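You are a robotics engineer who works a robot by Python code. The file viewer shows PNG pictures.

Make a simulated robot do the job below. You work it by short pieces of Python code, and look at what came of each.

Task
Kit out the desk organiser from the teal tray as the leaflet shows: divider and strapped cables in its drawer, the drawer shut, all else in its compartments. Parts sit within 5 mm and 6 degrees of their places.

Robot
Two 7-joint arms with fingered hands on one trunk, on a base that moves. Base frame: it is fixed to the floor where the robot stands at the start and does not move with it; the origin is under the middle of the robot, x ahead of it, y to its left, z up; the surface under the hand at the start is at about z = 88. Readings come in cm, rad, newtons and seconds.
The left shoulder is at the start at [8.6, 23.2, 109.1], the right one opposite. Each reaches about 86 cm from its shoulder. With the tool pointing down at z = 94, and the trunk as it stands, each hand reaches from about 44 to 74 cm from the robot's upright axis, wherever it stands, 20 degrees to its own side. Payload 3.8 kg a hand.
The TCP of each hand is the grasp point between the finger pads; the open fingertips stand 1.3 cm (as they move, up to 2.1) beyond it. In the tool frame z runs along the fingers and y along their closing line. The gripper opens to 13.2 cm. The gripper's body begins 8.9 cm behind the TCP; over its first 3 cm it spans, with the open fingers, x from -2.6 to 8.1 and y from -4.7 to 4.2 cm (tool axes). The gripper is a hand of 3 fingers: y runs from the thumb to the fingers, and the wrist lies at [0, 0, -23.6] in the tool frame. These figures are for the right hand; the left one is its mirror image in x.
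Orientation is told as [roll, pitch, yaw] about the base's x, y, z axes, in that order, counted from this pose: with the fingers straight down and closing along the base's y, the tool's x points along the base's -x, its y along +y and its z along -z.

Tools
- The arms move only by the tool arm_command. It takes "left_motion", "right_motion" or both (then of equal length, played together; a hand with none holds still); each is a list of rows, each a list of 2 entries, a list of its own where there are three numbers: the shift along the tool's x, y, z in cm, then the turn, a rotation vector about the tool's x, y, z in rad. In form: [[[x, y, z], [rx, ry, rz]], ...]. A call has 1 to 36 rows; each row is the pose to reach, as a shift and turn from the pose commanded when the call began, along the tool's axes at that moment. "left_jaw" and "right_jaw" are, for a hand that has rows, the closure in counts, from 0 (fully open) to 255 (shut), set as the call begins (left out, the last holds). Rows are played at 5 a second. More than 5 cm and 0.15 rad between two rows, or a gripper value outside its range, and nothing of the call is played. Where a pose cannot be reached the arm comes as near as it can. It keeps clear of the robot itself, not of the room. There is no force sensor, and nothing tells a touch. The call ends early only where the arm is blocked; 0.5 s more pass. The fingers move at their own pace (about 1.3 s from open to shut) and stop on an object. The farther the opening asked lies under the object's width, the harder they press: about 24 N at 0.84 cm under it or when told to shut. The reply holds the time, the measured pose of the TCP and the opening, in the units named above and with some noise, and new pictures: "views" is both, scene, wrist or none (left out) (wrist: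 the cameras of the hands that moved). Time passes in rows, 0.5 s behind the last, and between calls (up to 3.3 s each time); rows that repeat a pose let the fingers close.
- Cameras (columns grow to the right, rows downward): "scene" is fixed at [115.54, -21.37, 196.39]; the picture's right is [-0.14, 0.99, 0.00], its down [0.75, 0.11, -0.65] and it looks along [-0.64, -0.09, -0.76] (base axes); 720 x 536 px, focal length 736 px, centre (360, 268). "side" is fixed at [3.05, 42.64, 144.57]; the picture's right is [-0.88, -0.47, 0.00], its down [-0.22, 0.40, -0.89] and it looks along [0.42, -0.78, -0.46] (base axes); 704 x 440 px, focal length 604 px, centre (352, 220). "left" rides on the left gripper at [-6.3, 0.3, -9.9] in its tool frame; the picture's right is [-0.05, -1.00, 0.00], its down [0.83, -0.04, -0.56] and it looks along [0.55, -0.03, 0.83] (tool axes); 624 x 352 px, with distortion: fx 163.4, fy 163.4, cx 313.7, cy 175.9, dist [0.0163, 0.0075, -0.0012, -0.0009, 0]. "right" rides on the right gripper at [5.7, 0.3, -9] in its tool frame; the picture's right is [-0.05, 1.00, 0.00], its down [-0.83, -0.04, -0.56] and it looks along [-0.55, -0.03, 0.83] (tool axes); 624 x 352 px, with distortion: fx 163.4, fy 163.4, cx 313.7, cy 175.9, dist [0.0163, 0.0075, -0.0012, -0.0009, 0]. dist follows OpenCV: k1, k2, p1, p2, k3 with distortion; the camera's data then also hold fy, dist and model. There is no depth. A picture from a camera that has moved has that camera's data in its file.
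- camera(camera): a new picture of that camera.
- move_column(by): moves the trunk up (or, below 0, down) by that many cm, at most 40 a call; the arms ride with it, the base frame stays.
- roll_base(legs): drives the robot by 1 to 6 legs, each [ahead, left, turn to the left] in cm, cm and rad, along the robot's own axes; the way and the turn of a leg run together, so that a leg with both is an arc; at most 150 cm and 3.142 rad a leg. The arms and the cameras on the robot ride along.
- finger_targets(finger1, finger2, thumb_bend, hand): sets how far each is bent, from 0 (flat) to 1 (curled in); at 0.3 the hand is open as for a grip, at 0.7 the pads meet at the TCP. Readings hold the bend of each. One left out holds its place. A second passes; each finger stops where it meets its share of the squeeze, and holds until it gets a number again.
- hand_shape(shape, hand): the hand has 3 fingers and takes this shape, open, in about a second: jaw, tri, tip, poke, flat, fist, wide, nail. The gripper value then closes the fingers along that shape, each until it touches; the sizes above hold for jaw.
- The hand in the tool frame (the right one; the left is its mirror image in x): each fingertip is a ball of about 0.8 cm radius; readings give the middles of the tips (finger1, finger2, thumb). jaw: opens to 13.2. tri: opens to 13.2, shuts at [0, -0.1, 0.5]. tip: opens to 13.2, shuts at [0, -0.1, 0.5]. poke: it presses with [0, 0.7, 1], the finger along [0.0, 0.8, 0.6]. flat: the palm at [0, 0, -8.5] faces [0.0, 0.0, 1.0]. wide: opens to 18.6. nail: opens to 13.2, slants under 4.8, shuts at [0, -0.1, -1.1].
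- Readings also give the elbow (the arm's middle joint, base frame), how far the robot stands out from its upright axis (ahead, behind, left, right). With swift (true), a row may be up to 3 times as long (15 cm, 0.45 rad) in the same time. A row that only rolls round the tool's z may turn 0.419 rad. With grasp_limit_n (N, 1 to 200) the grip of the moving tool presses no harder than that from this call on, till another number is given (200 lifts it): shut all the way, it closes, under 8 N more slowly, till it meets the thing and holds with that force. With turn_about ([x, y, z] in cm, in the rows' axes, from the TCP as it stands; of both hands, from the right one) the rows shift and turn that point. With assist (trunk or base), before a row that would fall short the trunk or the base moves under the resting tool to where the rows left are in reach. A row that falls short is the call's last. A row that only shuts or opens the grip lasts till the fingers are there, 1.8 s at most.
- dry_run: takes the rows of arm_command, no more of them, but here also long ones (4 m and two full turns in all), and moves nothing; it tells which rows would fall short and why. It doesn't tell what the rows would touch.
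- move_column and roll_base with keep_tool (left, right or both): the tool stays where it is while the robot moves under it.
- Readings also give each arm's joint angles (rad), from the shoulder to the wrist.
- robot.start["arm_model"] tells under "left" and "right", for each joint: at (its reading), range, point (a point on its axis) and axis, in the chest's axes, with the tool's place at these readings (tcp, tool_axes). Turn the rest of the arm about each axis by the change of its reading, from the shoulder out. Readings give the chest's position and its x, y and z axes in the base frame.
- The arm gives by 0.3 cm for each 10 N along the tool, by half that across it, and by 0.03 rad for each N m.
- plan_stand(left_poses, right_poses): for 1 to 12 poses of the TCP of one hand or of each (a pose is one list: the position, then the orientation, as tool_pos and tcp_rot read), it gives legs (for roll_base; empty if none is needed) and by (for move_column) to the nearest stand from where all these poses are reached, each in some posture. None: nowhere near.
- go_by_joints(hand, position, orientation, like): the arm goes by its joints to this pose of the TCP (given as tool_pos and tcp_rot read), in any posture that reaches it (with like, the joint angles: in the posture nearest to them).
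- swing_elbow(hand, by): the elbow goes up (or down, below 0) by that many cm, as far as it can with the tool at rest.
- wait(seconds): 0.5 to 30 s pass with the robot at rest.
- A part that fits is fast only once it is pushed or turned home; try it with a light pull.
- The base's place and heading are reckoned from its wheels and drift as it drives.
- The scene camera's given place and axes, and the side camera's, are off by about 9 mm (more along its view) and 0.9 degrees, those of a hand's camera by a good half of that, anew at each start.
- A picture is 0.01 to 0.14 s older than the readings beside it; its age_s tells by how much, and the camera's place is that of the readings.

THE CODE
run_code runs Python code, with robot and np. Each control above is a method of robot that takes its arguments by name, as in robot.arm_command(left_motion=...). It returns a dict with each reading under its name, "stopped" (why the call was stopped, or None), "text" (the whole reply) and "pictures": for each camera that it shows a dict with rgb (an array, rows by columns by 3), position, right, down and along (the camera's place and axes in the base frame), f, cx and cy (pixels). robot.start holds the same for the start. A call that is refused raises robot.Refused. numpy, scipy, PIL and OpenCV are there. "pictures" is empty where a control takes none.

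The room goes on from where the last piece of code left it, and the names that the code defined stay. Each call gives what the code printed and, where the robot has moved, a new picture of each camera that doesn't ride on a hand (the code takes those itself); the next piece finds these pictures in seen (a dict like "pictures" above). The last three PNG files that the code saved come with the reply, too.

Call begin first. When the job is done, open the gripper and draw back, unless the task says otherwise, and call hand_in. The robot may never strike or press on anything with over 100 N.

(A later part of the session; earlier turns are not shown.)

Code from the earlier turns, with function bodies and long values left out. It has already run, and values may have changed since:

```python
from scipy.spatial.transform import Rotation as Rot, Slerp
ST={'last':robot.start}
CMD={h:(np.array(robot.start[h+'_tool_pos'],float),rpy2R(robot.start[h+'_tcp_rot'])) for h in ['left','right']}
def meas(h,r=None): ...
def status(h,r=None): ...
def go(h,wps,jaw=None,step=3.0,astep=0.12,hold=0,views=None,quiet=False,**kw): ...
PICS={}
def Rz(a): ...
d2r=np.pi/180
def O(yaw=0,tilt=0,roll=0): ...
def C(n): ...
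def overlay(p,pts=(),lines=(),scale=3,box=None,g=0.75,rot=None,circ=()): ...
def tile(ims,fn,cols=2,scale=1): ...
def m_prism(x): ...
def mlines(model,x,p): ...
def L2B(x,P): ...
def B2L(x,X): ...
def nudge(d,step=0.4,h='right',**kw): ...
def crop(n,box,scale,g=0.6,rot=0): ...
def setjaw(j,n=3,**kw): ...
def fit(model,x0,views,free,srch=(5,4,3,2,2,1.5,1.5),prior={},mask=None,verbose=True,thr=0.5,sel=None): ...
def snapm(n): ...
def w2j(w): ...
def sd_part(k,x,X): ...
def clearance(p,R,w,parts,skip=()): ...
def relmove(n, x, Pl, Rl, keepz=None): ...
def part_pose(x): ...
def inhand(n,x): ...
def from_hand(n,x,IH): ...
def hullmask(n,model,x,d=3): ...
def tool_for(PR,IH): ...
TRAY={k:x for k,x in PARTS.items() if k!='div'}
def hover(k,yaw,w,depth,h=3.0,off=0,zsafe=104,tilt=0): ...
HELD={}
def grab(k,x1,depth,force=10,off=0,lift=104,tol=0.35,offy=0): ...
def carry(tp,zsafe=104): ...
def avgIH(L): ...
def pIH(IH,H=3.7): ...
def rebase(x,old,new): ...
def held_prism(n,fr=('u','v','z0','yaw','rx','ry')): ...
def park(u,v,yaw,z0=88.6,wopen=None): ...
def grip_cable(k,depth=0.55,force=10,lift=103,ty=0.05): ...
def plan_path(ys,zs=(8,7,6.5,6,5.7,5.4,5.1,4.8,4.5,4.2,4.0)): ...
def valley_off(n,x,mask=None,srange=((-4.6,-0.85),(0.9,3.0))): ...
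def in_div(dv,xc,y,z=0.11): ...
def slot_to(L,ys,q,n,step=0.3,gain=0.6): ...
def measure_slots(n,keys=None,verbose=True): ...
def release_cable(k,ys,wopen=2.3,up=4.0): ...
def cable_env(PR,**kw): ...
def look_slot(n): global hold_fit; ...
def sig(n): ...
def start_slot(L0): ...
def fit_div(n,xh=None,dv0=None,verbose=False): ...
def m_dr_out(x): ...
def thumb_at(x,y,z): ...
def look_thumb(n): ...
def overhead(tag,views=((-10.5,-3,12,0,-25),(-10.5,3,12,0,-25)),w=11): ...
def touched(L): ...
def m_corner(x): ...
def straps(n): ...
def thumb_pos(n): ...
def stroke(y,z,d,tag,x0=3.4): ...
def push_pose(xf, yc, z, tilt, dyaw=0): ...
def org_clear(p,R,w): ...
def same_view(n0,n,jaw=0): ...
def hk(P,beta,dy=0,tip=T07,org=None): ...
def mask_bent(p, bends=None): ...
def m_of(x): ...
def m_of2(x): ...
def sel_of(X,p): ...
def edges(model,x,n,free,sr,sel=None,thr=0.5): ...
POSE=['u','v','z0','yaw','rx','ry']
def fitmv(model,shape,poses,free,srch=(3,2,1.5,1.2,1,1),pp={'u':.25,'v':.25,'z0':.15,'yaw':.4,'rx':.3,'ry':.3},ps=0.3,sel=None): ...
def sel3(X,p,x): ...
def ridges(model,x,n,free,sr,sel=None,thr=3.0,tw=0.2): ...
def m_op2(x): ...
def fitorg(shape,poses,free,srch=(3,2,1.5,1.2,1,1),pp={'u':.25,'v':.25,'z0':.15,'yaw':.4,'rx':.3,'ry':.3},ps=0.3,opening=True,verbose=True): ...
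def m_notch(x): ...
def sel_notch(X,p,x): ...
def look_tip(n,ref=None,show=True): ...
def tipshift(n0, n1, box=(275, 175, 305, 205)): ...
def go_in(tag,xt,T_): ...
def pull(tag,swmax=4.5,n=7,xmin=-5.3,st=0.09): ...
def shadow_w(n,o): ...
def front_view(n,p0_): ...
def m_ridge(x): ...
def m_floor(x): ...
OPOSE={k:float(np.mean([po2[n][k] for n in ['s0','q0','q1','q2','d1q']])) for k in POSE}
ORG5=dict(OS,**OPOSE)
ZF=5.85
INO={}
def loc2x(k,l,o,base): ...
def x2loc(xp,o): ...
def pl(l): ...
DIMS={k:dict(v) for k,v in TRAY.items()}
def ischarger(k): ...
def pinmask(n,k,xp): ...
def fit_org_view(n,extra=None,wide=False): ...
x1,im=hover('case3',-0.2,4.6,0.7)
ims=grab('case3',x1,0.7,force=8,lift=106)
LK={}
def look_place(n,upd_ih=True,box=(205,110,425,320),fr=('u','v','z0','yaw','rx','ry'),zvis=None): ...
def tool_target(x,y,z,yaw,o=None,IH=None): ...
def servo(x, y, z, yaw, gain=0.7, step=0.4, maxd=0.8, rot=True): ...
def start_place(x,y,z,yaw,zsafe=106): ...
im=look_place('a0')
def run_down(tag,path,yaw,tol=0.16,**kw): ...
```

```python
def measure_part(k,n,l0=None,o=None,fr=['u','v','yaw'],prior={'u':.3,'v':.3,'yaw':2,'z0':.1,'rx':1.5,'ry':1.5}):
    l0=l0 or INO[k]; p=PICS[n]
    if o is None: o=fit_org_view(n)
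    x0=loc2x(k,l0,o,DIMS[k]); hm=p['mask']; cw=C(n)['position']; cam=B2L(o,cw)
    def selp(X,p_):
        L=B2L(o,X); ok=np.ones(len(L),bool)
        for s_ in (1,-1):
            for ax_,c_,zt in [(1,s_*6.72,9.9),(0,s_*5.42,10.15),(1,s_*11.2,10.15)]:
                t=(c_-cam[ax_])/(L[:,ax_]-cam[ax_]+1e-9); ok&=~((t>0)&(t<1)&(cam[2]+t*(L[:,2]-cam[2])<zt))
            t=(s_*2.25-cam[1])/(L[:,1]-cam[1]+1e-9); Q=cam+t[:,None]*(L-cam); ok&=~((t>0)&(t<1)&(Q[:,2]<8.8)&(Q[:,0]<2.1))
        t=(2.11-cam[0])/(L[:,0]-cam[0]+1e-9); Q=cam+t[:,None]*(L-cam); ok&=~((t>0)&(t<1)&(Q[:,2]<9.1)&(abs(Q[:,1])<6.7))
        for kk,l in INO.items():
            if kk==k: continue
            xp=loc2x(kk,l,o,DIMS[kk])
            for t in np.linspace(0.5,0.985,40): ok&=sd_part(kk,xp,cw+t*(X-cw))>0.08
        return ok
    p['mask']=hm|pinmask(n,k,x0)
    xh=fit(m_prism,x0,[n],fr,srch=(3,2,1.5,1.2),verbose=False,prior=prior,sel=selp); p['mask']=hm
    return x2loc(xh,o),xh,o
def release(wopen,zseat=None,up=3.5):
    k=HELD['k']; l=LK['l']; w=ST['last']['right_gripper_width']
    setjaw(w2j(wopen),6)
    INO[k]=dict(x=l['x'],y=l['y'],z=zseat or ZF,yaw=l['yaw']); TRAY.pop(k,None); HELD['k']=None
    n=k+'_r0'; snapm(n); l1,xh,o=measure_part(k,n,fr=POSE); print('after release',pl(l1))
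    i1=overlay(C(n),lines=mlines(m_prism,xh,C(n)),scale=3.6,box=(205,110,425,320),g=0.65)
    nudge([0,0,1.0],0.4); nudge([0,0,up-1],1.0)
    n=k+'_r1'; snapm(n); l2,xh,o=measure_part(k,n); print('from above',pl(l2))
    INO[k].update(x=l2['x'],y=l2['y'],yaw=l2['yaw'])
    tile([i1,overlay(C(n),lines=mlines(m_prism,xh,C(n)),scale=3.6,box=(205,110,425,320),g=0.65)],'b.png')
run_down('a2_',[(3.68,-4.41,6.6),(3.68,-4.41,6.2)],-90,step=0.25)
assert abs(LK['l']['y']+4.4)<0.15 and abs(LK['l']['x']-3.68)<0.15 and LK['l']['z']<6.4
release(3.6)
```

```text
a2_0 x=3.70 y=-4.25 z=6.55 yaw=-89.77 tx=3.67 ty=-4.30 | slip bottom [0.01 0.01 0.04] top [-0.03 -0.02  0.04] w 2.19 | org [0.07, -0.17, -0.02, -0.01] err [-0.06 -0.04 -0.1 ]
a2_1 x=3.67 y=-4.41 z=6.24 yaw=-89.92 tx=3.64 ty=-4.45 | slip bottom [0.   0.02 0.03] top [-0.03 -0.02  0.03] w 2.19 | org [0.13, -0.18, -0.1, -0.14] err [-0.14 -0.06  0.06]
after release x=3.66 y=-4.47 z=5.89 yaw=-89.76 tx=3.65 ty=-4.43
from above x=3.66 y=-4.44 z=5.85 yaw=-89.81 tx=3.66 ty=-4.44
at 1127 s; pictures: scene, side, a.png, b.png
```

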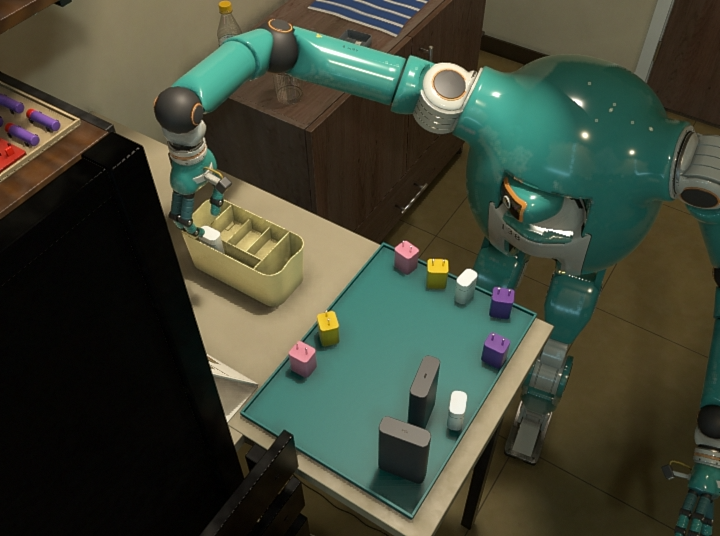

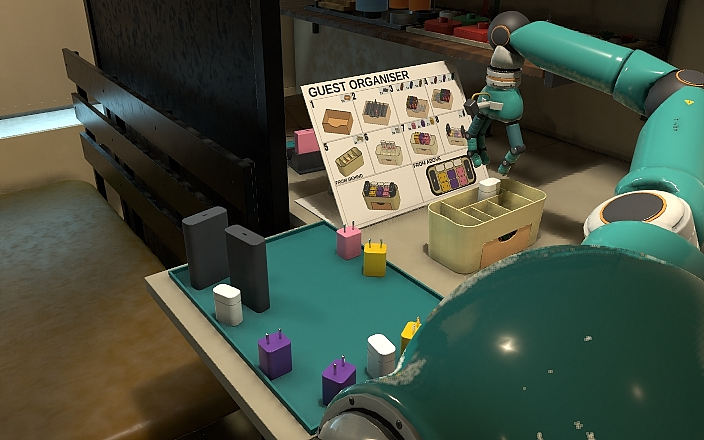

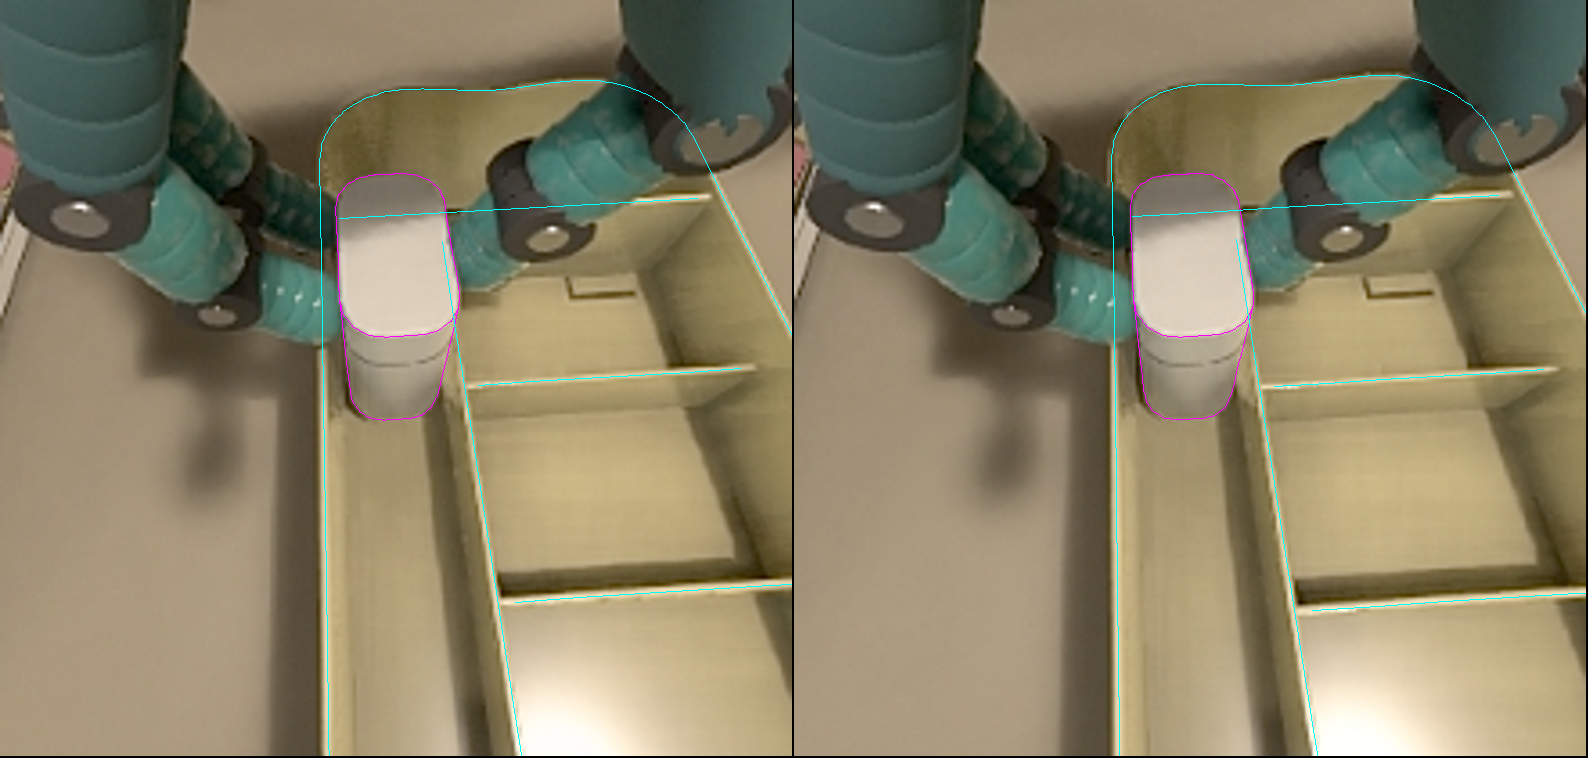

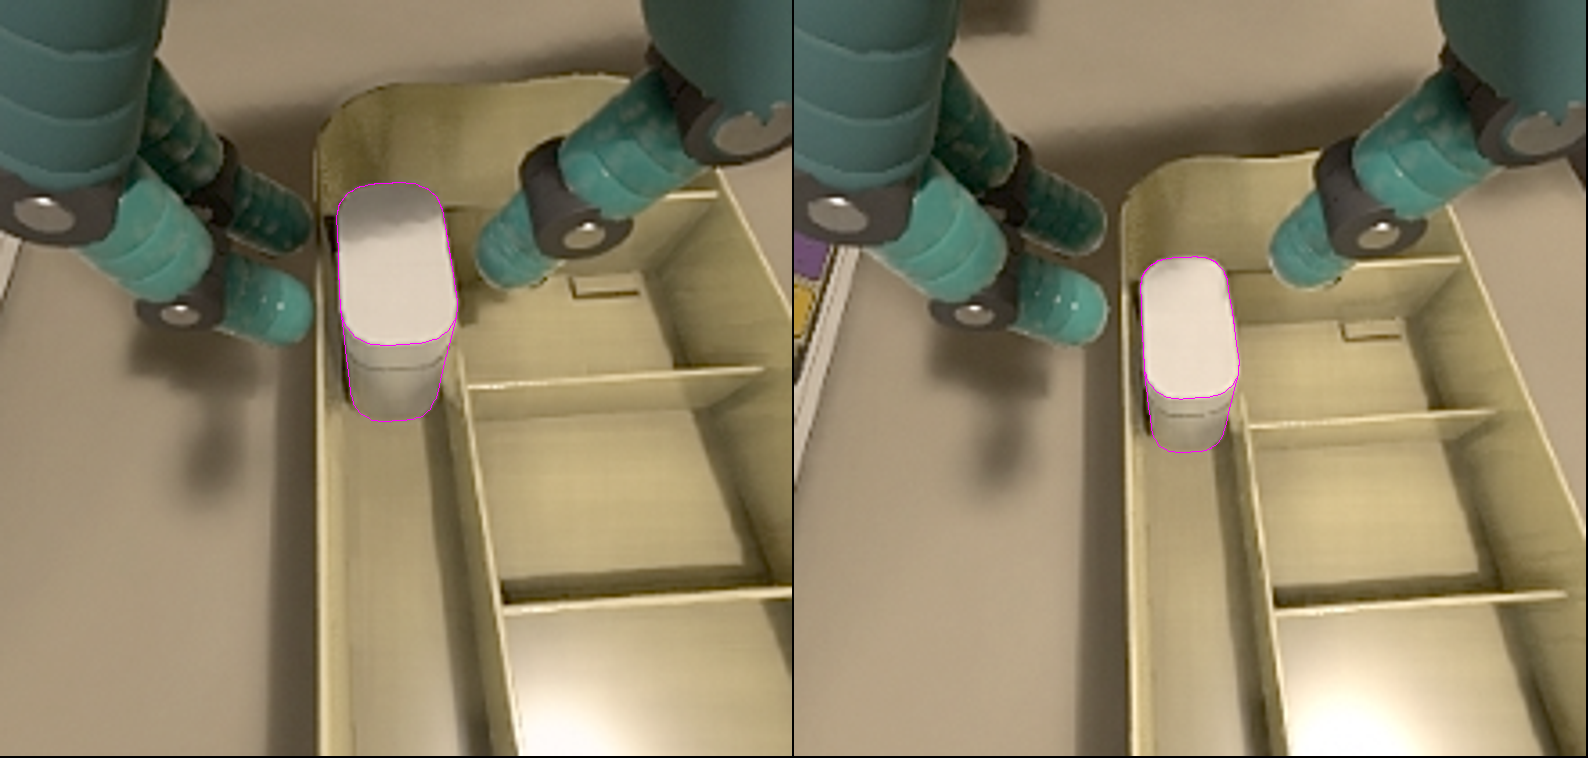

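```python
def clr(k,yaw,w,depth,offy=0,parts=None,off=0):
    x_=TRAY[k]; Rg=O(yaw,0); Pg=L2B(x_,[off,0,x_['H']-depth])-Rg@[0,offy,0.47]
    return clearance(Pg,Rg,w,parts or TRAY,[k])
for w in (3.4,3.8,4.2):
    print('case1',w,[clr('case1',-7.7,w,0.7,oy) for oy in (0,-0.2)])
for w in (3.8,4.6):
    print('case2',w,clr('case2',18.8,w,0.7))
rest={k:v for k,v in TRAY.items() if not k.startswith('case')}
for k in ['pink1','pink2','yellow1','yellow2','purple1','purple2']:
    y=TRAY[k]['yaw']; print(k,round(y-90),clr(k,y-90,5.4,0.5,parts=rest),'| other',round(y-180),clr(k,y-180,4.8,0.5,parts=rest))
```

```text
case1 3.4 [{'yellow1': 0.31, 'purple1': 0.69, 'pink1': 6.4}, {'yellow1': 0.49, 'purple1': 0.6, 'pink1': 6.59}]
case1 3.8 [{'yellow1': 0.15, 'purple1': 0.65, 'pink1': 6.36}, {'yellow1': 0.32, 'purple1': 0.52, 'pink1': 6.55}]
case1 4.2 [{'yellow1': -0.01, 'purple1': 0.56, 'pink1': 6.27}, {'yellow1': 0.16, 'purple1': 0.41, 'pink1': 6.45}]
case2 3.8 {'bank1': -1.99, 'bank2': 7.57, 'purple2': 9.29}
case2 4.6 {'bank1': -2.06, 'bank2': 7.57, 'purple2': 9.27}
pink1 -14 {'yellow1': -0.29, 'purple1': 12.06, 'purple2': 17.52} | other -104 {'yellow1': 4.1, 'purple1': 12.82, 'yellow2': 13.99}
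pink2 -1 {'yellow2': 4.31, 'bank1': 14.03, 'bank2': 14.83} | other -91 {'yellow2': 0.93, 'bank1': 11.91, 'bank2': 12.95}
yellow1 27 {'pink1': 1.13, 'purple1': 5.52, 'purple2': 13.17} | other -63 {'pink1': 2.62, 'purple1': 7.92, 'purple2': 11.81}
yellow2 -44 {'pink2': 1.65, 'bank1': 14.1, 'yellow1': 15.82} | other -134 {'pink2': 1.34, 'bank1': 13.34, 'pink1': 15.51}
purple1 20 {'yellow1': 6.32, 'purple2': 7.63, 'pink1': 13.09} | other -70 {'purple2': 3.12, 'yellow1': 9.53, 'pink1': 15.82}
purple2 -1 {'purple1': 7.02, 'bank1': 10.66, 'yellow1': 12.81} | other -91 {'purple1': 4.35, 'bank1': 7.31, 'yellow1': 14.58}
at 1127 s; pictures: none, as the robot has not moved
```

```python
print(clr('case2',18.8-90,5.6,0.7))
x1,im=hover('case2',18.8-90,5.6,0.7,h=3.0,zsafe=107)
im.save('a.png'); crop('case2_h',(0,0,624,352),2.5).save('b.png')
```

```text
{'bank1': 2.31, 'bank2': 3.84, 'purple2': 7.63}
clearance {'bank1': 2.31, 'bank2': 3.84, 'purple2': 7.63}
{'u': 57.18, 'v': 7.96, 'yaw': 19.04} n 195 med 0.14 sd [0.02 0.02 0.89]
case2 moved by [np.float64(0.01), np.float64(0.01), np.float64(0.27)] tcp in part [-0.04 -0.    7.76] 0.02 -0.09 -0.27] rot_err [-0.001, 0.003, -0.004] w 5.58 q [2.046, 0.557, -1.312, 1.21, 1.707, -1.634, 0.843] elb [31.93, -33.68, 117.97] stopped None
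at 1134 s; pictures: scene, side, a.png, b.png
```

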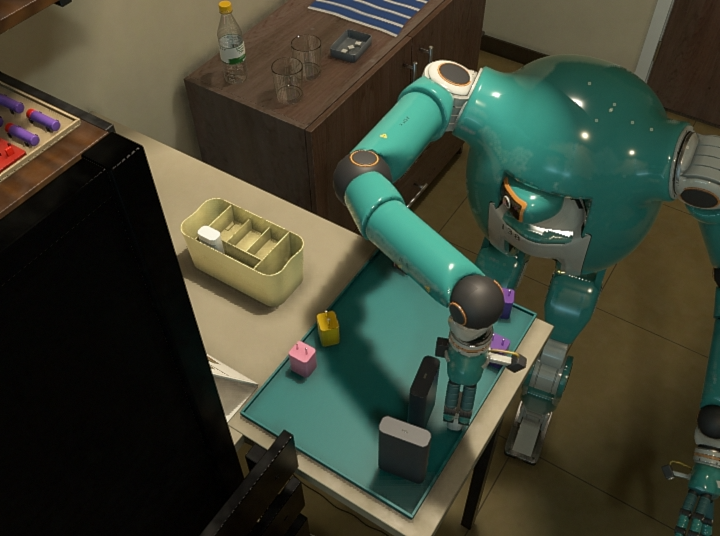

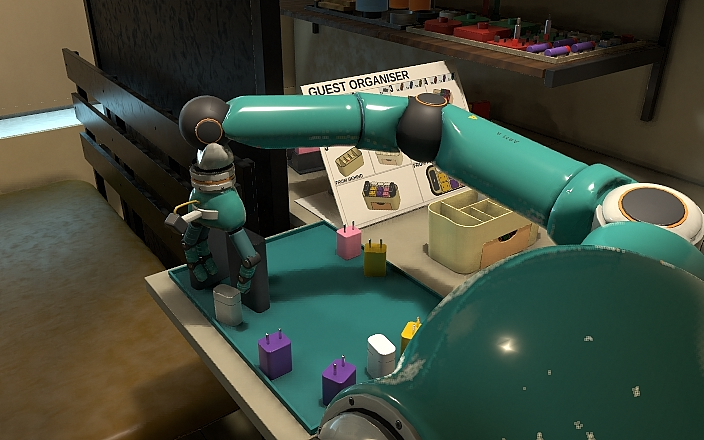

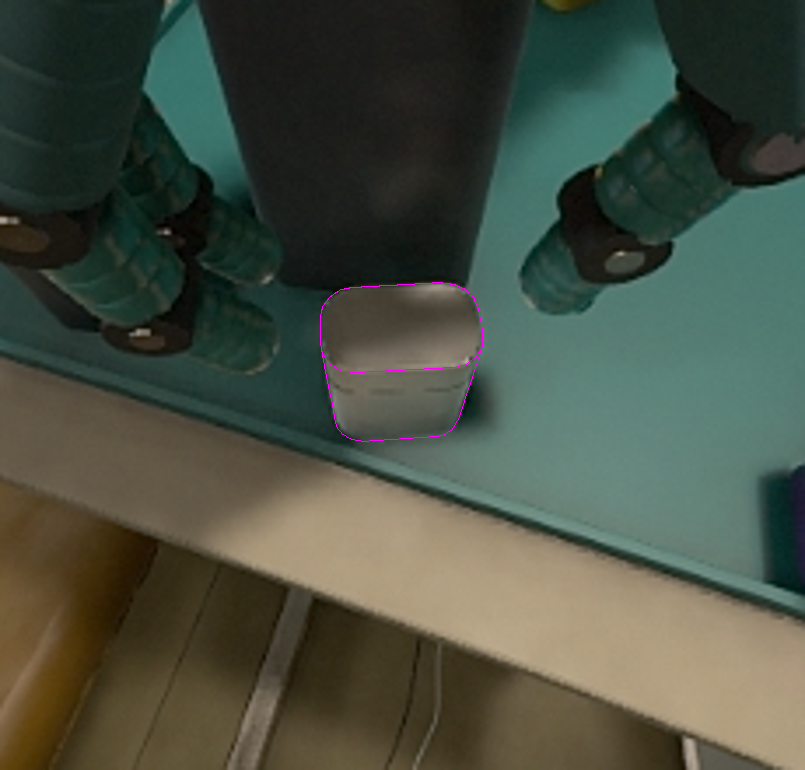

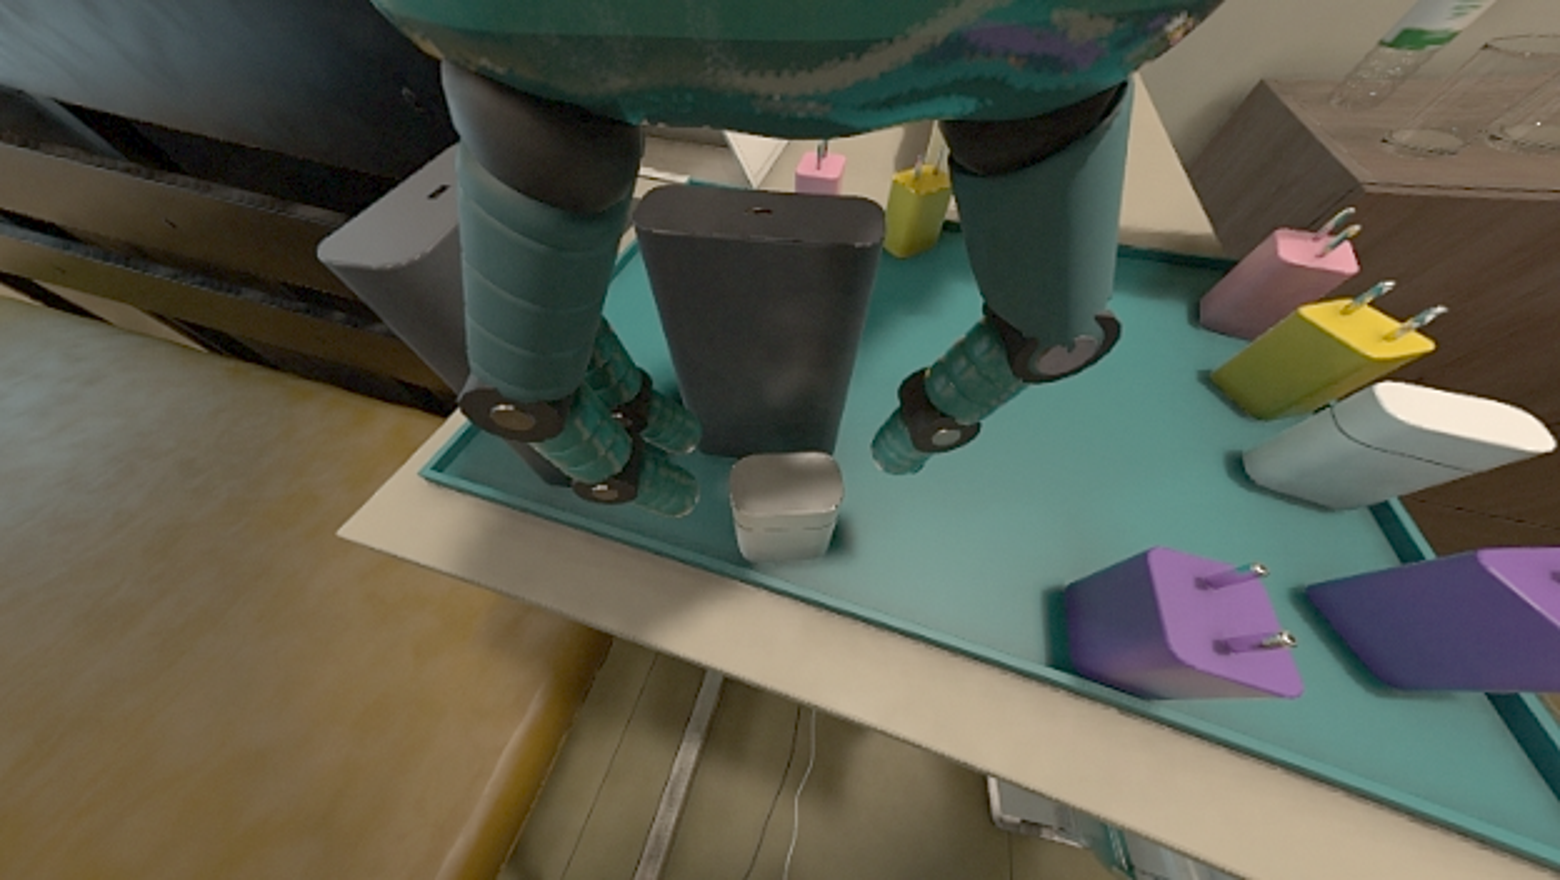

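```python
ims=grab('case2',x1,0.75,force=8,lift=96.5)
print(pIH(HELD['IH'],5.45),'|',pIH(HELD['IHg'],5.45),ST['last']['right_fingertips'])
tile(ims,'a.png')
```

```text
{'u': 57.25, 'v': 7.94, 'yaw': 18.62} n 204 med 0.22 sd [0.01 0.01 0.81]
case2 moved by [0.07, -0.02, -0.42] tcp in part [-0.13  0.05  5.21] 0.08 -0.04 -0.42] rot_err [0.005, 0.009, -0.001] w 5.58 q [1.997, 0.555, -1.319, 1.232, 1.681, -1.593, 0.843] elb [32.09, -34.24, 116.51] stopped None
width 3.55
{'u': 57.34, 'v': 7.81, 'z0': 90.7, 'yaw': 18.26, 'rx': 0.95, 'ry': 0.14} n 130 med 0.25 sd [0.04 0.04 0.08 1.05 0.39 0.79]
in hand [-0.22  0.22  5.41] moved [-0.12  0.07  0.2 ] [0.08 1.02 0.31] w 3.55
bottom [-0.22  0.22  5.41] top [-0.26  0.21 -0.04] rot [ 0.5  0.3 89.1] | bottom [-0.1   0.15  5.21] top [-0.05  0.13 -0.24] rot [-0.2 -0.6 89.4] [[1.16, 2.53, 0.53], [-1.15, 2.63, 0.49], [0.05, -2.6, 0.41]]
at 1141 s; pictures: scene, side, a.png
```

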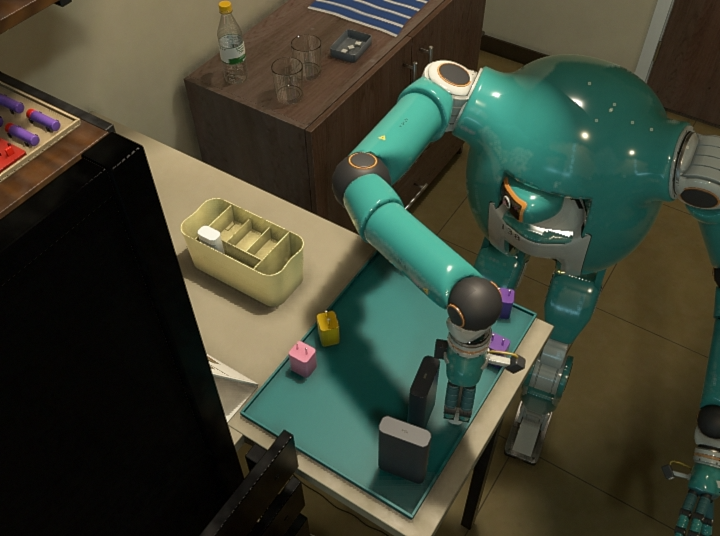

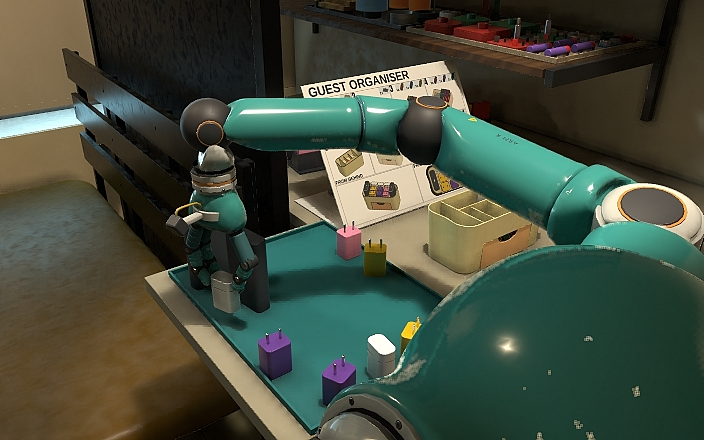

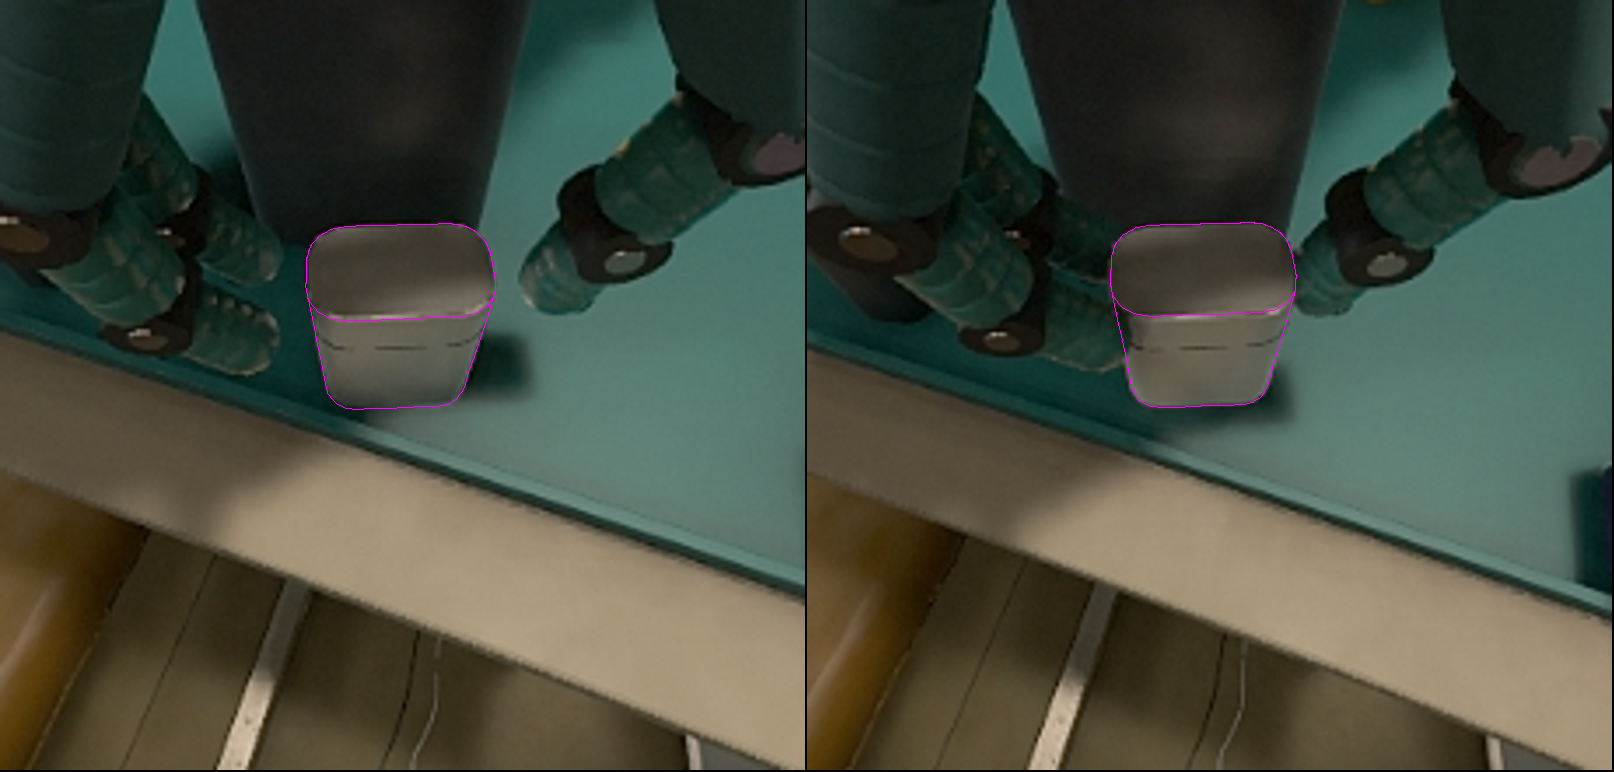

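```python
nudge([0,0,108-CMD['right'][0][2]],1.5)
xh,IH=held_prism('case2_l2'); print(pIH(IH,5.45))
HELD['IH']=avgIH([HELD['IH'],IH,HELD['IHg']])
start_place(3.6,4.15,11.2,90,zsafe=108)
im=look_place('a3'); im.save('a.png'); print(status('right'))
```

```text
bottom [-0.26  0.29  5.45] top [-0.29  0.18 -0.  ] rot [ 1.2 -0.6 89.5]
a3 x=3.50 y=4.28 z=11.03 yaw=90.35 tx=3.43 ty=4.34 | slip bottom [-0.02 -0.01 -0.02] top [ 0.06  0.04 -0.02] w 3.54 | org [0.13, 0.09, 0.09, -0.02] err [ 0.07  0.23 -0.12]
right t=1149.4 pos [ 32.71 -54.44 104.39] err [ 0.07  0.23 -0.12] rot_err [0.0, 0.004, 0.005] w 3.54 q [1.777, 1.681, -1.119, 1.634, 1.822, -1.78, -1.079] elb [3.61, -53.6, 121.18] stopped None
at 1149 s; pictures: scene, side, a.png
```

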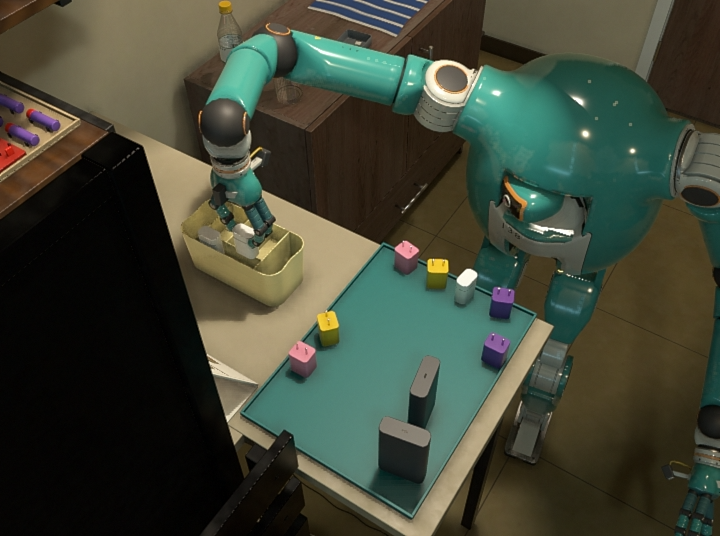

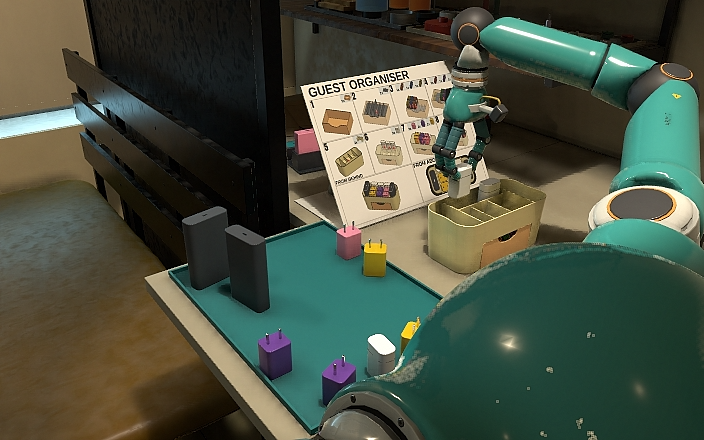

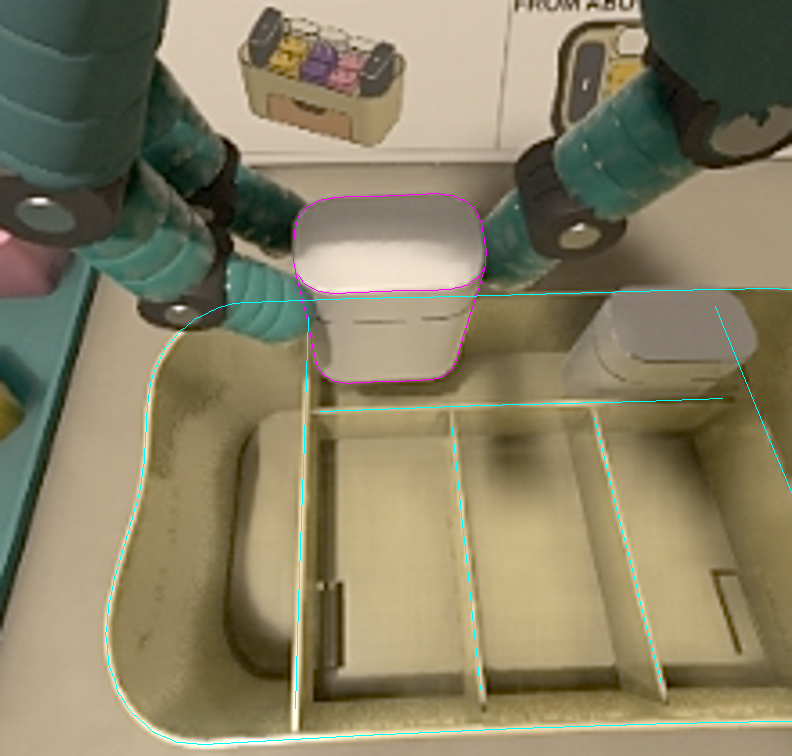

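```python
run_down('a4_',[(3.62,4.15,10.4),(3.72,4.2,9.4),(3.75,4.25,8.4),(3.68,4.38,7.2)],90)
```

```text
a4_0 x=3.58 y=4.17 z=10.39 yaw=90.33 tx=3.52 ty=4.22 | slip bottom [-0.02 -0.   -0.03] top [ 0.06  0.06 -0.02] w 3.54 | org [0.14, 0.1, 0.01, 0.09] err [-0.08  0.2  -0.  ]
a4_1 x=3.75 y=4.25 z=9.41 yaw=89.83 tx=3.69 ty=4.31 | slip bottom [-0.02 -0.   -0.03] top [ 0.06  0.05 -0.03] w 3.54 | org [0.0, 0.06, -0.0, 0.12] err [ 0.11  0.15 -0.04]
a4_2 x=3.61 y=4.25 z=8.56 yaw=89.75 tx=3.60 ty=4.26 | slip bottom [ 0.1   0.01 -0.04] top [ 0.08  0.06 -0.05] w 3.54 | org [0.07, 0.02, -0.05, 0.17] err [ 0.03  0.17 -0.  ]
a4_3 x=3.64 y=4.38 z=7.23 yaw=90.37 tx=3.58 ty=4.48 | slip bottom [-0.03 -0.04 -0.  ] top [ 0.05  0.05 -0.  ] w 3.54 | org [0.13, 0.04, -0.05, 0.05] err [-0.1   0.22  0.03]
at 1155 s; pictures: scene, side, a.png
```

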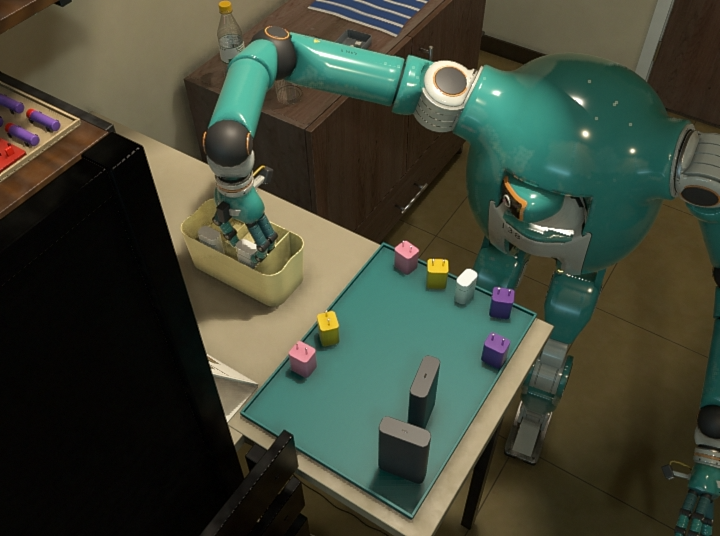

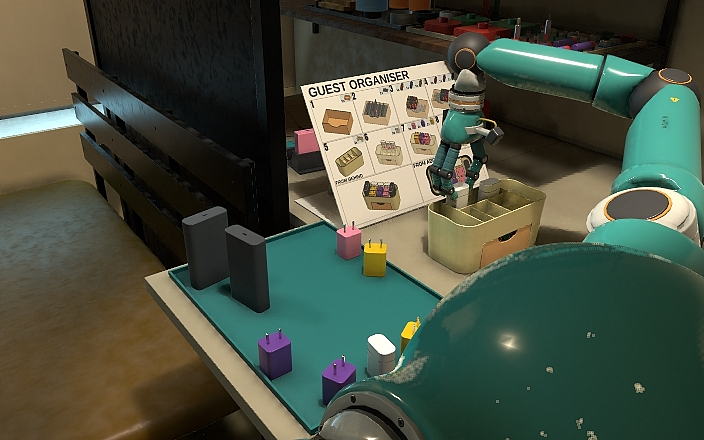

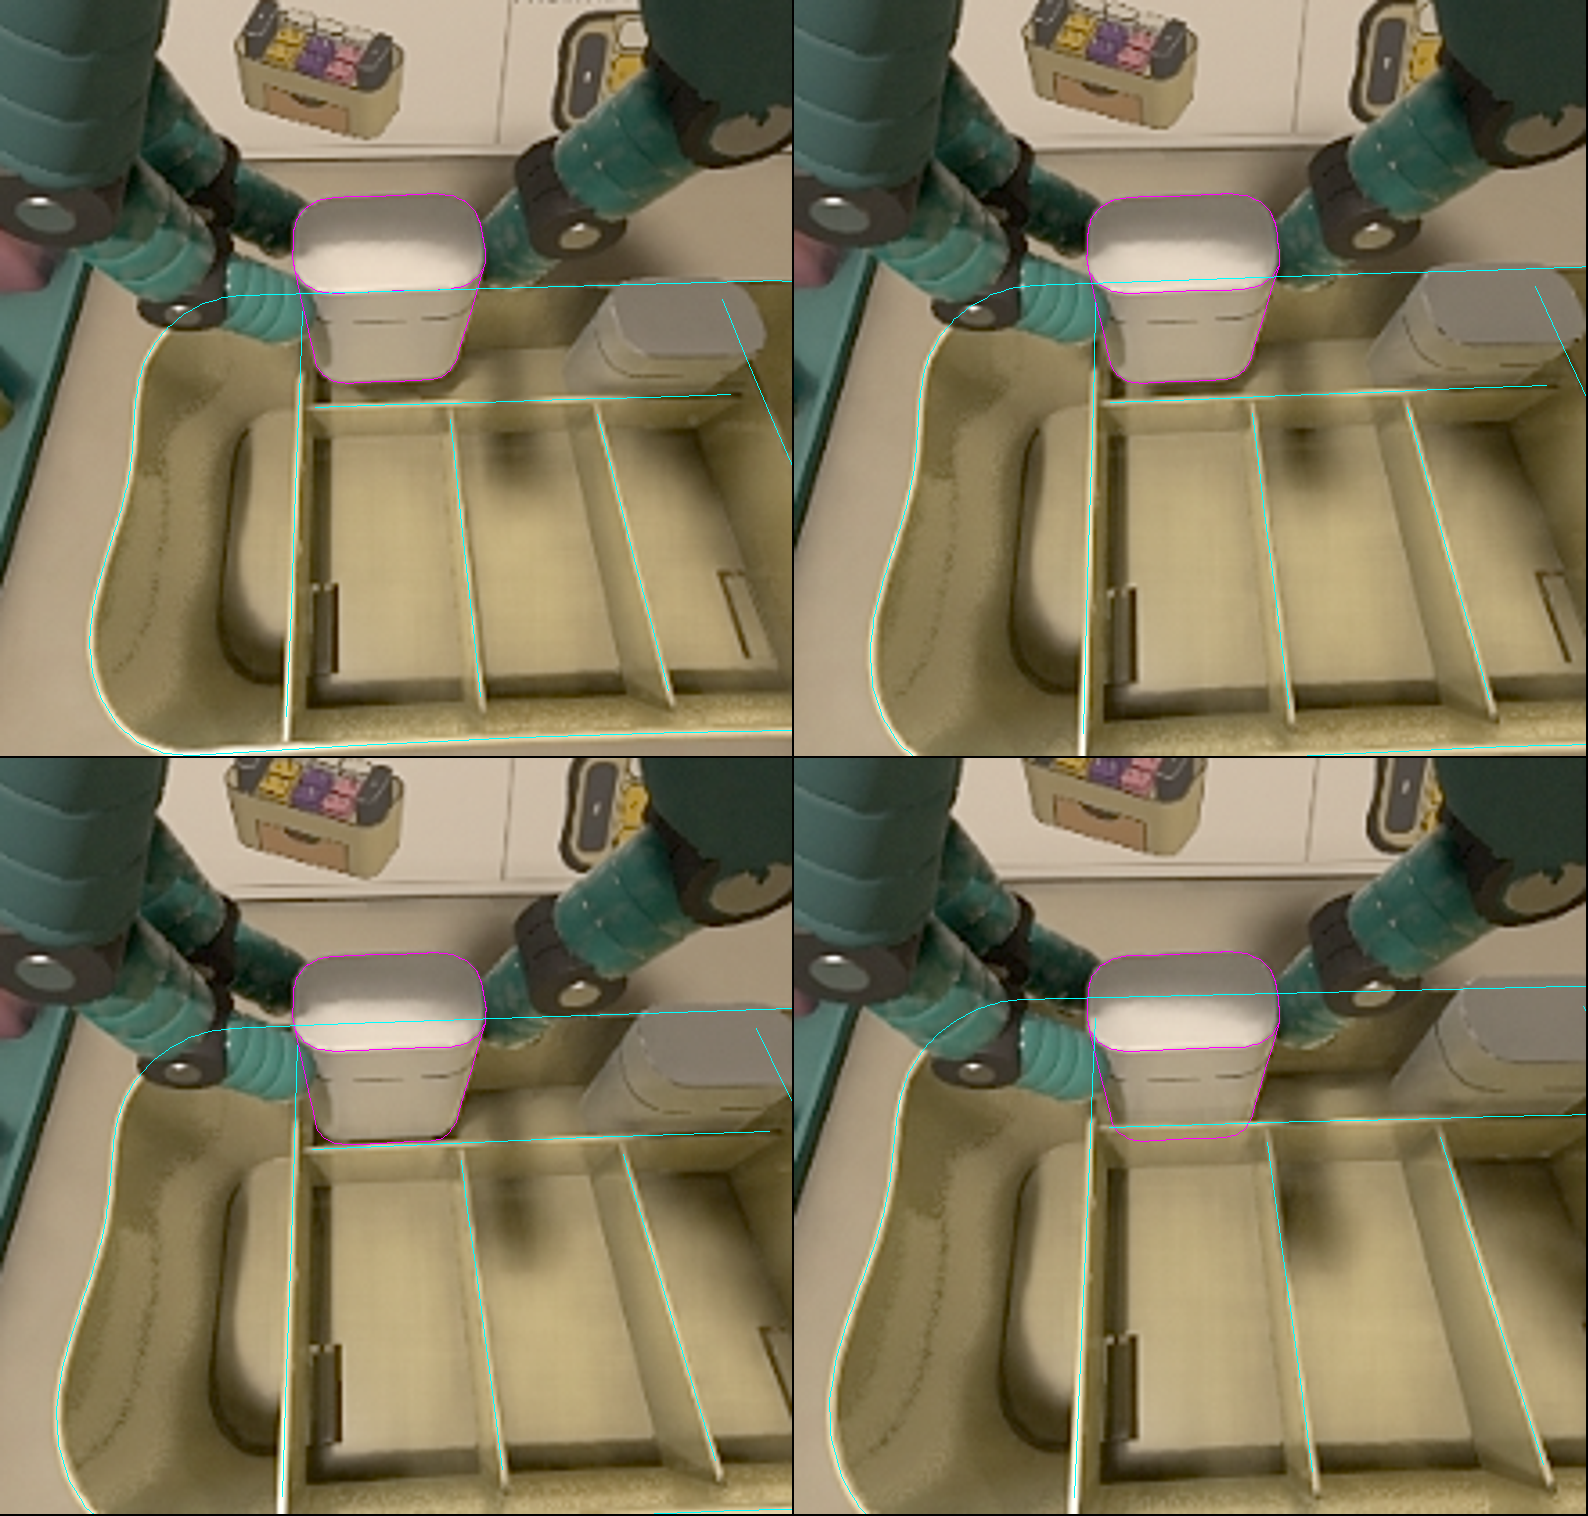

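```python
run_down('a5_',[(3.68,4.4,6.55),(3.68,4.4,6.1)],90,step=0.25)
assert abs(LK['l']['y']-4.4)<0.15 and abs(LK['l']['x']-3.68)<0.15 and LK['l']['z']<6.35
release(5.2)
```

```text
a5_0 x=3.66 y=4.41 z=6.55 yaw=89.80 tx=3.59 ty=4.47 | slip bottom [ 0.01 -0.03 -0.01] top [ 0.06  0.06 -0.01] w 3.54 | org [0.06, 0.01, 0.04, -0.07] err [ 0.06  0.2  -0.07]
a5_1 x=3.66 y=4.32 z=6.04 yaw=90.21 tx=3.59 ty=4.40 | slip bottom [ 0.   -0.02 -0.02] top [ 0.06  0.04 -0.02] w 3.54 | org [0.15, 0.09, 0.1, 0.0] err [-0.07  0.24 -0.21]
after release x=3.57 y=4.35 z=5.89 yaw=89.93 tx=3.59 ty=4.41
from above x=3.58 y=4.38 z=5.85 yaw=90.53 tx=3.58 ty=4.38
at 1163 s; pictures: scene, side, a.png, b.png
```

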